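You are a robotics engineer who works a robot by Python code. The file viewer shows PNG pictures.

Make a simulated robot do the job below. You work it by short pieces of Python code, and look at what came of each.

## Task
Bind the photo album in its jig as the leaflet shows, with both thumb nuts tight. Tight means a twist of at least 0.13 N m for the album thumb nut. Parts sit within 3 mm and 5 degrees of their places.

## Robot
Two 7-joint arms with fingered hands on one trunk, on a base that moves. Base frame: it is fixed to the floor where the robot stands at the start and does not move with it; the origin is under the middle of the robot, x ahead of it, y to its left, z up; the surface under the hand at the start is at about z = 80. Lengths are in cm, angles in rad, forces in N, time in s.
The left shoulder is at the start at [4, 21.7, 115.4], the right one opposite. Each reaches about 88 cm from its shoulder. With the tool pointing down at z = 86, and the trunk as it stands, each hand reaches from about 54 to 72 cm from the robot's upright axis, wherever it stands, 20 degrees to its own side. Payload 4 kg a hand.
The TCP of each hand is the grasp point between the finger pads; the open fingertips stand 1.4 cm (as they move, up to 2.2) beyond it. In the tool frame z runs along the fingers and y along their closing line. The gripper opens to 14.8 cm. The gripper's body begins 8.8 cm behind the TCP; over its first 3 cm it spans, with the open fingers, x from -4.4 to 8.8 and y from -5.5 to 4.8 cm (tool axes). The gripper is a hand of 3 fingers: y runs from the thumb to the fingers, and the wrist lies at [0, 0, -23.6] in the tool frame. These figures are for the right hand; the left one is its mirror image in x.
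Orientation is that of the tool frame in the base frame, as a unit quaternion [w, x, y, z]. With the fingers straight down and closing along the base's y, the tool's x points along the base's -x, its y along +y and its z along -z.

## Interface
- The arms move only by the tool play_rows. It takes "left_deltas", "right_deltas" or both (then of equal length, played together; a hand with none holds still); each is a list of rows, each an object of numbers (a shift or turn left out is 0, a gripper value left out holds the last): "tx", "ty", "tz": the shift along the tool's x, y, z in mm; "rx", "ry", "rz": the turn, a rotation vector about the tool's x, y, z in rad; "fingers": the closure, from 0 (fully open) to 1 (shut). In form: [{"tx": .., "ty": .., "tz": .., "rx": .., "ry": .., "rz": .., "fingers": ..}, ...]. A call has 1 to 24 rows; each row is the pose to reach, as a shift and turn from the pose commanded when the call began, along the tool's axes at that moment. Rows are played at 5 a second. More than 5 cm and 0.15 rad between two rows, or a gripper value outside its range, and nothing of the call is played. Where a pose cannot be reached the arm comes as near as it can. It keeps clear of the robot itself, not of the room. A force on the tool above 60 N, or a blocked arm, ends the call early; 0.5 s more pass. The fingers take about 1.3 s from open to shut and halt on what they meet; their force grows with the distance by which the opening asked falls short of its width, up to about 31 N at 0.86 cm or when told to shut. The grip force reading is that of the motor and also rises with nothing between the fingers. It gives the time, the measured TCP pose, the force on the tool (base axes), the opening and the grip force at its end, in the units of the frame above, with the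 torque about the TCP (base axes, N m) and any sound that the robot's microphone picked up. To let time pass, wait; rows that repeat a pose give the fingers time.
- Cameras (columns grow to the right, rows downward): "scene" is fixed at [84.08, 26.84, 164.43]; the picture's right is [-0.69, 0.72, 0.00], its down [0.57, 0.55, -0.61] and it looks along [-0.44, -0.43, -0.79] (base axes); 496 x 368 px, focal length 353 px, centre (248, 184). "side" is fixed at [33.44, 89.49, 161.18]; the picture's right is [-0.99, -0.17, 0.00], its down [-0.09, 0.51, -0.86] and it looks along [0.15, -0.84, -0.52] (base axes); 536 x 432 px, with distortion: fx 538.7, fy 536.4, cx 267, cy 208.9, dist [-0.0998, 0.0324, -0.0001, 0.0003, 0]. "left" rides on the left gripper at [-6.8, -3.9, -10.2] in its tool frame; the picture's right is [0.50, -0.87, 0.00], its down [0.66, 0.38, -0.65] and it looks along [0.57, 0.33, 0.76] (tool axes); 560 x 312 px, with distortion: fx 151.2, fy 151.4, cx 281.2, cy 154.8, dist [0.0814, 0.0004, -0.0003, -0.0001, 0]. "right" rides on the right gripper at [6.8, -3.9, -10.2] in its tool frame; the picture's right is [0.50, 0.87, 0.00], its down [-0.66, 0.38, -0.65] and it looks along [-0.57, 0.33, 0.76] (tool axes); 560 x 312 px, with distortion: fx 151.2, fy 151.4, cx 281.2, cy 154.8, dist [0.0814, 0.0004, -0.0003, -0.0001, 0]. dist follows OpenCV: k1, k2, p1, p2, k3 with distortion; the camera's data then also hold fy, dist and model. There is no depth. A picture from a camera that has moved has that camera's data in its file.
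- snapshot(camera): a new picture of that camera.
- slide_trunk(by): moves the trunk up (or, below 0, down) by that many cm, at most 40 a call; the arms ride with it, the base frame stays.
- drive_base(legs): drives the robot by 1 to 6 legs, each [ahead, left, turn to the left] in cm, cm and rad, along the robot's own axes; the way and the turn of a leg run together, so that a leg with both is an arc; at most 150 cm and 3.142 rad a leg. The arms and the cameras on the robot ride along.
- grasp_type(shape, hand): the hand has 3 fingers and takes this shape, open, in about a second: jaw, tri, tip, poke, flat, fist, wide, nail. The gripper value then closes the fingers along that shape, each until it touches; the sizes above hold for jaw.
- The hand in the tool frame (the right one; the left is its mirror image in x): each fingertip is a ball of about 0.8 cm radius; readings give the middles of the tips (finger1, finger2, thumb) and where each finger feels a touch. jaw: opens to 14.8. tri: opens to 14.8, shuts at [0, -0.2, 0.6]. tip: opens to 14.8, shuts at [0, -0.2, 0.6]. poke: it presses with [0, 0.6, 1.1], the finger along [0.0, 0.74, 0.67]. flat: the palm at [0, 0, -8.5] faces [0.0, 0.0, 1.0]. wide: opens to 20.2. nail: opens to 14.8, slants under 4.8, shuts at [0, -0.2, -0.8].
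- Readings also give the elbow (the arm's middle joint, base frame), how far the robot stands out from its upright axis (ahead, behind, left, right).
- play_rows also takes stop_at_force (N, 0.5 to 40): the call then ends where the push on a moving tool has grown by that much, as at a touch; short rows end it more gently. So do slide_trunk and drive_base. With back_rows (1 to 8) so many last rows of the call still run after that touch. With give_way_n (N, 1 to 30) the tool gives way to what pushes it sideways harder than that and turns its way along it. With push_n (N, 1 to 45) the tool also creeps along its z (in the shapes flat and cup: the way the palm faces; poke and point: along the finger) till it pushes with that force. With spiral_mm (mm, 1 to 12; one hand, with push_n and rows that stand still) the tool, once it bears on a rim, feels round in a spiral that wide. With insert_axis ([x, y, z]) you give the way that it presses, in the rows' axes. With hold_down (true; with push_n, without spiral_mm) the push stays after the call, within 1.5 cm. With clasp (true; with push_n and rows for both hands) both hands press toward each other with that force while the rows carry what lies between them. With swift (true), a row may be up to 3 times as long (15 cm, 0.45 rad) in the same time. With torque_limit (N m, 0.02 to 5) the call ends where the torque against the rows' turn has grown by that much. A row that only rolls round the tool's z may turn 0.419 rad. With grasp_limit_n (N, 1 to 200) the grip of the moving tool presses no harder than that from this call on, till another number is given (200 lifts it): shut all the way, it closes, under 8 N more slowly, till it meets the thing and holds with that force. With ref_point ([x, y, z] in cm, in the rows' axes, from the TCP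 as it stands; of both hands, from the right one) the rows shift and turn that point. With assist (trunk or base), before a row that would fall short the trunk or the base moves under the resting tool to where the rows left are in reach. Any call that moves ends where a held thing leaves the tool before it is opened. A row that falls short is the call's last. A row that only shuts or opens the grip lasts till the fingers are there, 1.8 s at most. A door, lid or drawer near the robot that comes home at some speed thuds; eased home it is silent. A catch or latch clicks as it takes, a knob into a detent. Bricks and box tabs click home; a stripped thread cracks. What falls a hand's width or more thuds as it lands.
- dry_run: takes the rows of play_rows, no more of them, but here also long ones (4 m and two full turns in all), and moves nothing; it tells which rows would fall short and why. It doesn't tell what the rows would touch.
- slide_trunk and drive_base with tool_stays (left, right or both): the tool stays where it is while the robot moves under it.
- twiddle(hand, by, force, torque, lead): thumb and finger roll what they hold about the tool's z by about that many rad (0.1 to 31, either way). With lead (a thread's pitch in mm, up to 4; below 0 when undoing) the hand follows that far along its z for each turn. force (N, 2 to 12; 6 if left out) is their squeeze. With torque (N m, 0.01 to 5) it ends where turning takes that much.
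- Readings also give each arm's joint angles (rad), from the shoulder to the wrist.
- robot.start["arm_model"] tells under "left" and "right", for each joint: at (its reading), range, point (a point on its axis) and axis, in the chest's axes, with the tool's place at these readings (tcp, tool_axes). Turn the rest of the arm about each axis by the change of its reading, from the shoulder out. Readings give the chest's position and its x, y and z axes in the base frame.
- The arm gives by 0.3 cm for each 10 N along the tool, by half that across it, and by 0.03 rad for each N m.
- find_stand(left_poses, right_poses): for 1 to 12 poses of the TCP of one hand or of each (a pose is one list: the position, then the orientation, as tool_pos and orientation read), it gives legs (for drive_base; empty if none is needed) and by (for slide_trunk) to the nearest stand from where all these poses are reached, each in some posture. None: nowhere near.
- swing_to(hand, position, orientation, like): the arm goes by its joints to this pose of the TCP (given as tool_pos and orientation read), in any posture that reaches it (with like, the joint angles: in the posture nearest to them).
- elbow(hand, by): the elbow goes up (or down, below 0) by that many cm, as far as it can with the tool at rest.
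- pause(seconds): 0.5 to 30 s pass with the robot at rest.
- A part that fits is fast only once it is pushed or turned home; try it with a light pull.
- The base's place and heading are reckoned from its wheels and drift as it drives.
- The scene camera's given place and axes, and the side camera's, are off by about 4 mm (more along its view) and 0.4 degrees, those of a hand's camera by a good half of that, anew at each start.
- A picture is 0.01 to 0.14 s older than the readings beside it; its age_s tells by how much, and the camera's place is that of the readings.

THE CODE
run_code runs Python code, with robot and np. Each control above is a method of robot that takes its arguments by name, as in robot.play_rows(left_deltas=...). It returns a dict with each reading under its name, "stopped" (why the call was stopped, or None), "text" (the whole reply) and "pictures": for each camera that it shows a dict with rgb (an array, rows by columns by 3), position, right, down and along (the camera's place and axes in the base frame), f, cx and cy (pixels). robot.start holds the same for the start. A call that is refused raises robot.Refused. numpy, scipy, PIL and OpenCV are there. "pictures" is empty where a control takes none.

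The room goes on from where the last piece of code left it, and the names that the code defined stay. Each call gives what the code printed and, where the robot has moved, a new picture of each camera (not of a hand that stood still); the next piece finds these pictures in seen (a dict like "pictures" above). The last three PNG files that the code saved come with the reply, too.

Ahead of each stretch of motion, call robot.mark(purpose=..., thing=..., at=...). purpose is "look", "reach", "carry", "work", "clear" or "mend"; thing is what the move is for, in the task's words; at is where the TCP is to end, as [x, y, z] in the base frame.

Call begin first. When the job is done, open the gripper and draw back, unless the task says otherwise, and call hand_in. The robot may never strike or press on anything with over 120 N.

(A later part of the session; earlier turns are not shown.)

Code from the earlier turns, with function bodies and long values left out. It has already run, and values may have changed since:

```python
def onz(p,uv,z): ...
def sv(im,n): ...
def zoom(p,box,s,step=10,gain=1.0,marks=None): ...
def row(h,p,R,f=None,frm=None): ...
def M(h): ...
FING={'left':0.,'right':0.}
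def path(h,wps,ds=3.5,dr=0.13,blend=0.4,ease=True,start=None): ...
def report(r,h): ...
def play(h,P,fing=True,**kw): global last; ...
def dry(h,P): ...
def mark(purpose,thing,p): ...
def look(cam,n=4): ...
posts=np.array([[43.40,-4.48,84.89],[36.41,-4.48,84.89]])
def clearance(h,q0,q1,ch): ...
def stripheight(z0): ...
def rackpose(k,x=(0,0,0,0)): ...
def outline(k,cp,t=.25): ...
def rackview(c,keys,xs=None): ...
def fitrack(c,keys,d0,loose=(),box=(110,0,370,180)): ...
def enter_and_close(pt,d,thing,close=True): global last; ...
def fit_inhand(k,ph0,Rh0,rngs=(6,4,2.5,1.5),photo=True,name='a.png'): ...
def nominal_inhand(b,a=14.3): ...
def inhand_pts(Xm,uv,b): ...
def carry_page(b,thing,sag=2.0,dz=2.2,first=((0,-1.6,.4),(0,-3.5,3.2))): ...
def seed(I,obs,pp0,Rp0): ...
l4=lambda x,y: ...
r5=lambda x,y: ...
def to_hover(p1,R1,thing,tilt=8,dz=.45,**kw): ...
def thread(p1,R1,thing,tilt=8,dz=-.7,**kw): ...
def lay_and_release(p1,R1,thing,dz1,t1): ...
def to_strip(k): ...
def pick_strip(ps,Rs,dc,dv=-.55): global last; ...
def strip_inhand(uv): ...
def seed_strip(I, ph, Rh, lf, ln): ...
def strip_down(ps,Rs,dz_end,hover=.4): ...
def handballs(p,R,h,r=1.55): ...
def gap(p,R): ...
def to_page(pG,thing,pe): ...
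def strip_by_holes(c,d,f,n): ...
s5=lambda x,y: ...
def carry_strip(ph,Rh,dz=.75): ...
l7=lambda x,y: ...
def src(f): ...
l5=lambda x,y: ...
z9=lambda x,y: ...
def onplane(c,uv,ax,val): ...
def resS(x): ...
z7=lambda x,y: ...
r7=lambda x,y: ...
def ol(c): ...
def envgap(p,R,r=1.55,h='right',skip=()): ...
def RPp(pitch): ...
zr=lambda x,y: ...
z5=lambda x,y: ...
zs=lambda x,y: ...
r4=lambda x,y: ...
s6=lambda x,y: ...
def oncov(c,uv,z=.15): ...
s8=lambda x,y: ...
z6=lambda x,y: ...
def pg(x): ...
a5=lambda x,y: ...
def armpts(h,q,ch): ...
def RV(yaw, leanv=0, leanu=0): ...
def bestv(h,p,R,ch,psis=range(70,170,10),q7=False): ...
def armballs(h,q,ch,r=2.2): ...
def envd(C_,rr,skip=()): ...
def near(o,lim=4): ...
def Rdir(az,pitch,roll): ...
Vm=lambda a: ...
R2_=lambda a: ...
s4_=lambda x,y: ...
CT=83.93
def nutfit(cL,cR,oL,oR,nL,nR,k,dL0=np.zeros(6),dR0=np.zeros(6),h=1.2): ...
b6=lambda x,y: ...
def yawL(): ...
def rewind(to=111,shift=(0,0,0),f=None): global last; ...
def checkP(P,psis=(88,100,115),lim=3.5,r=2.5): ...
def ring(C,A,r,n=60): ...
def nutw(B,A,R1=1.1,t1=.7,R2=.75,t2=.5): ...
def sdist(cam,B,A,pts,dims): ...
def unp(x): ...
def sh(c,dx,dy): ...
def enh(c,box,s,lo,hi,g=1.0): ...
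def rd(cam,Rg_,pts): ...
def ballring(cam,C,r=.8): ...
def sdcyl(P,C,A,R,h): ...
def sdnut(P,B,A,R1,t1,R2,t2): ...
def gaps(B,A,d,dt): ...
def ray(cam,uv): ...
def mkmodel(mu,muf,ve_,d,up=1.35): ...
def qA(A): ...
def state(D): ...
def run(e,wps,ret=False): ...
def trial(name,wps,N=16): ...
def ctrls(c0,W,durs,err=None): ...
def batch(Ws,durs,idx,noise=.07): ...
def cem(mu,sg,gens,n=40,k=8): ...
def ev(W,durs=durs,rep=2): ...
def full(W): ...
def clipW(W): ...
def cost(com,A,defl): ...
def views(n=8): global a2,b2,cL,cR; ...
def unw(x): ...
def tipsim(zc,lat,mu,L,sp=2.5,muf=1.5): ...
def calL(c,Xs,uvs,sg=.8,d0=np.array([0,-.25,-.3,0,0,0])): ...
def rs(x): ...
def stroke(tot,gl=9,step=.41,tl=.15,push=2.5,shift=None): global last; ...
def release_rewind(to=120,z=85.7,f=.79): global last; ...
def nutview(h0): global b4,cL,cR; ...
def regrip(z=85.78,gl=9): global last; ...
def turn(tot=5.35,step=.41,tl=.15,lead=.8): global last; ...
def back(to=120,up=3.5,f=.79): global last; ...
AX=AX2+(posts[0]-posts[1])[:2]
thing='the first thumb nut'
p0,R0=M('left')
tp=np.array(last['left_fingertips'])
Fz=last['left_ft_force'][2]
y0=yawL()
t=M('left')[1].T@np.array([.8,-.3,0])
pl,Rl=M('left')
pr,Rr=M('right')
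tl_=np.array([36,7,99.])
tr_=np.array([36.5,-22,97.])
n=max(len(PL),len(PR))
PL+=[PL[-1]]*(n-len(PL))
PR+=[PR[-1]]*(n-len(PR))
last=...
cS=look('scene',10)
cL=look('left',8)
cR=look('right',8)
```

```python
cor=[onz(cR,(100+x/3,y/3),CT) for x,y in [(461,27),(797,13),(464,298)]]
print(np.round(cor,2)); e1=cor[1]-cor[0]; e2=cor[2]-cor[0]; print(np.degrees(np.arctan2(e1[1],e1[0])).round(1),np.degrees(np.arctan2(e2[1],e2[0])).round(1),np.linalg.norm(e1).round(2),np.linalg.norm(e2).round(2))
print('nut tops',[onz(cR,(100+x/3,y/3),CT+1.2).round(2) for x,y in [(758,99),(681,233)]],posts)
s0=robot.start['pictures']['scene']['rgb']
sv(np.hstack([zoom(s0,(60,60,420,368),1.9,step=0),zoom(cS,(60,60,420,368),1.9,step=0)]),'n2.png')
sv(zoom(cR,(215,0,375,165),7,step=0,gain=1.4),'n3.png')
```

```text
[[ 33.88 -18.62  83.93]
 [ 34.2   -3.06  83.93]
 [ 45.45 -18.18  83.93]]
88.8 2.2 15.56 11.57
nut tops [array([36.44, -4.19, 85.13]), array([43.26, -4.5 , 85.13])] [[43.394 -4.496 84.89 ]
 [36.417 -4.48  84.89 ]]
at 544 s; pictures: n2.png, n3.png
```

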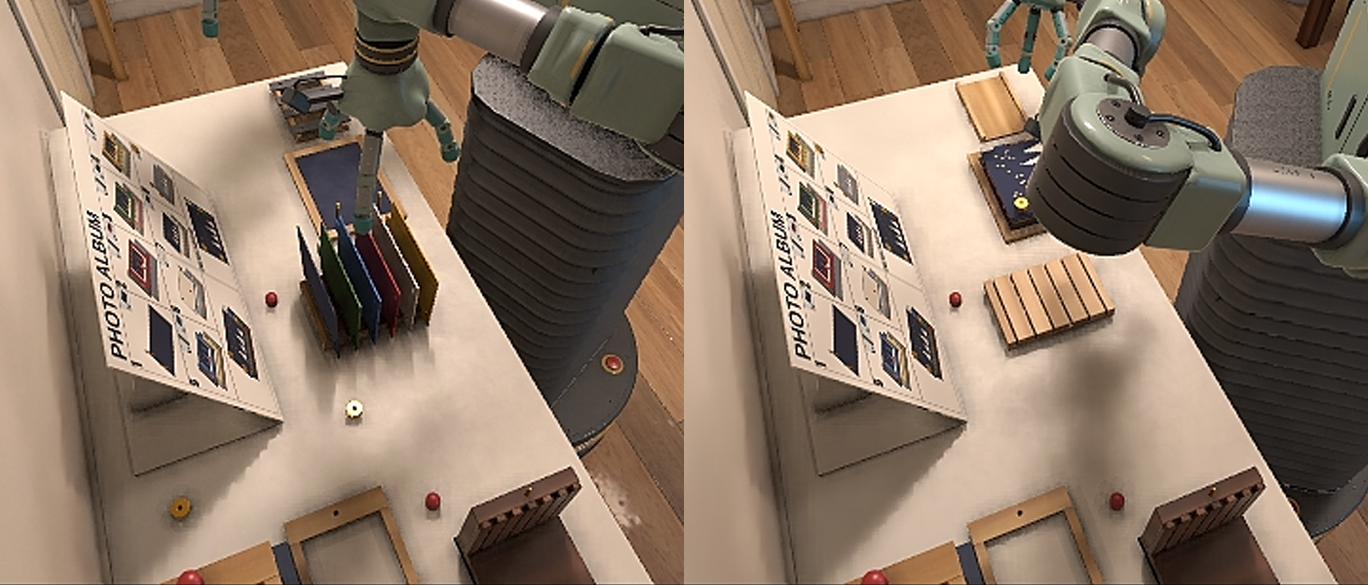

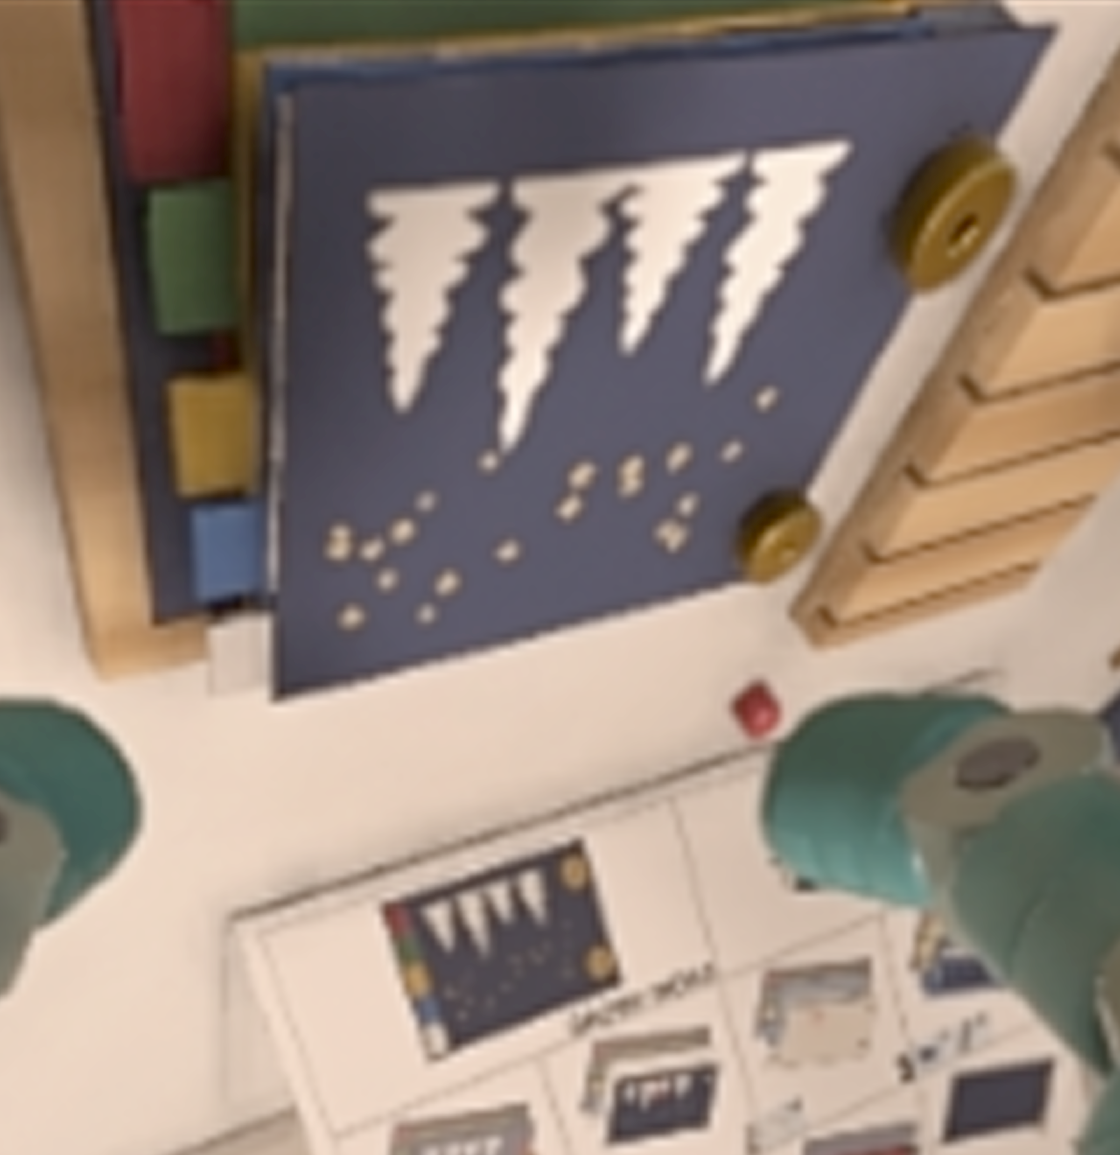

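Request:
hand_in()

```text
Handed in.
```

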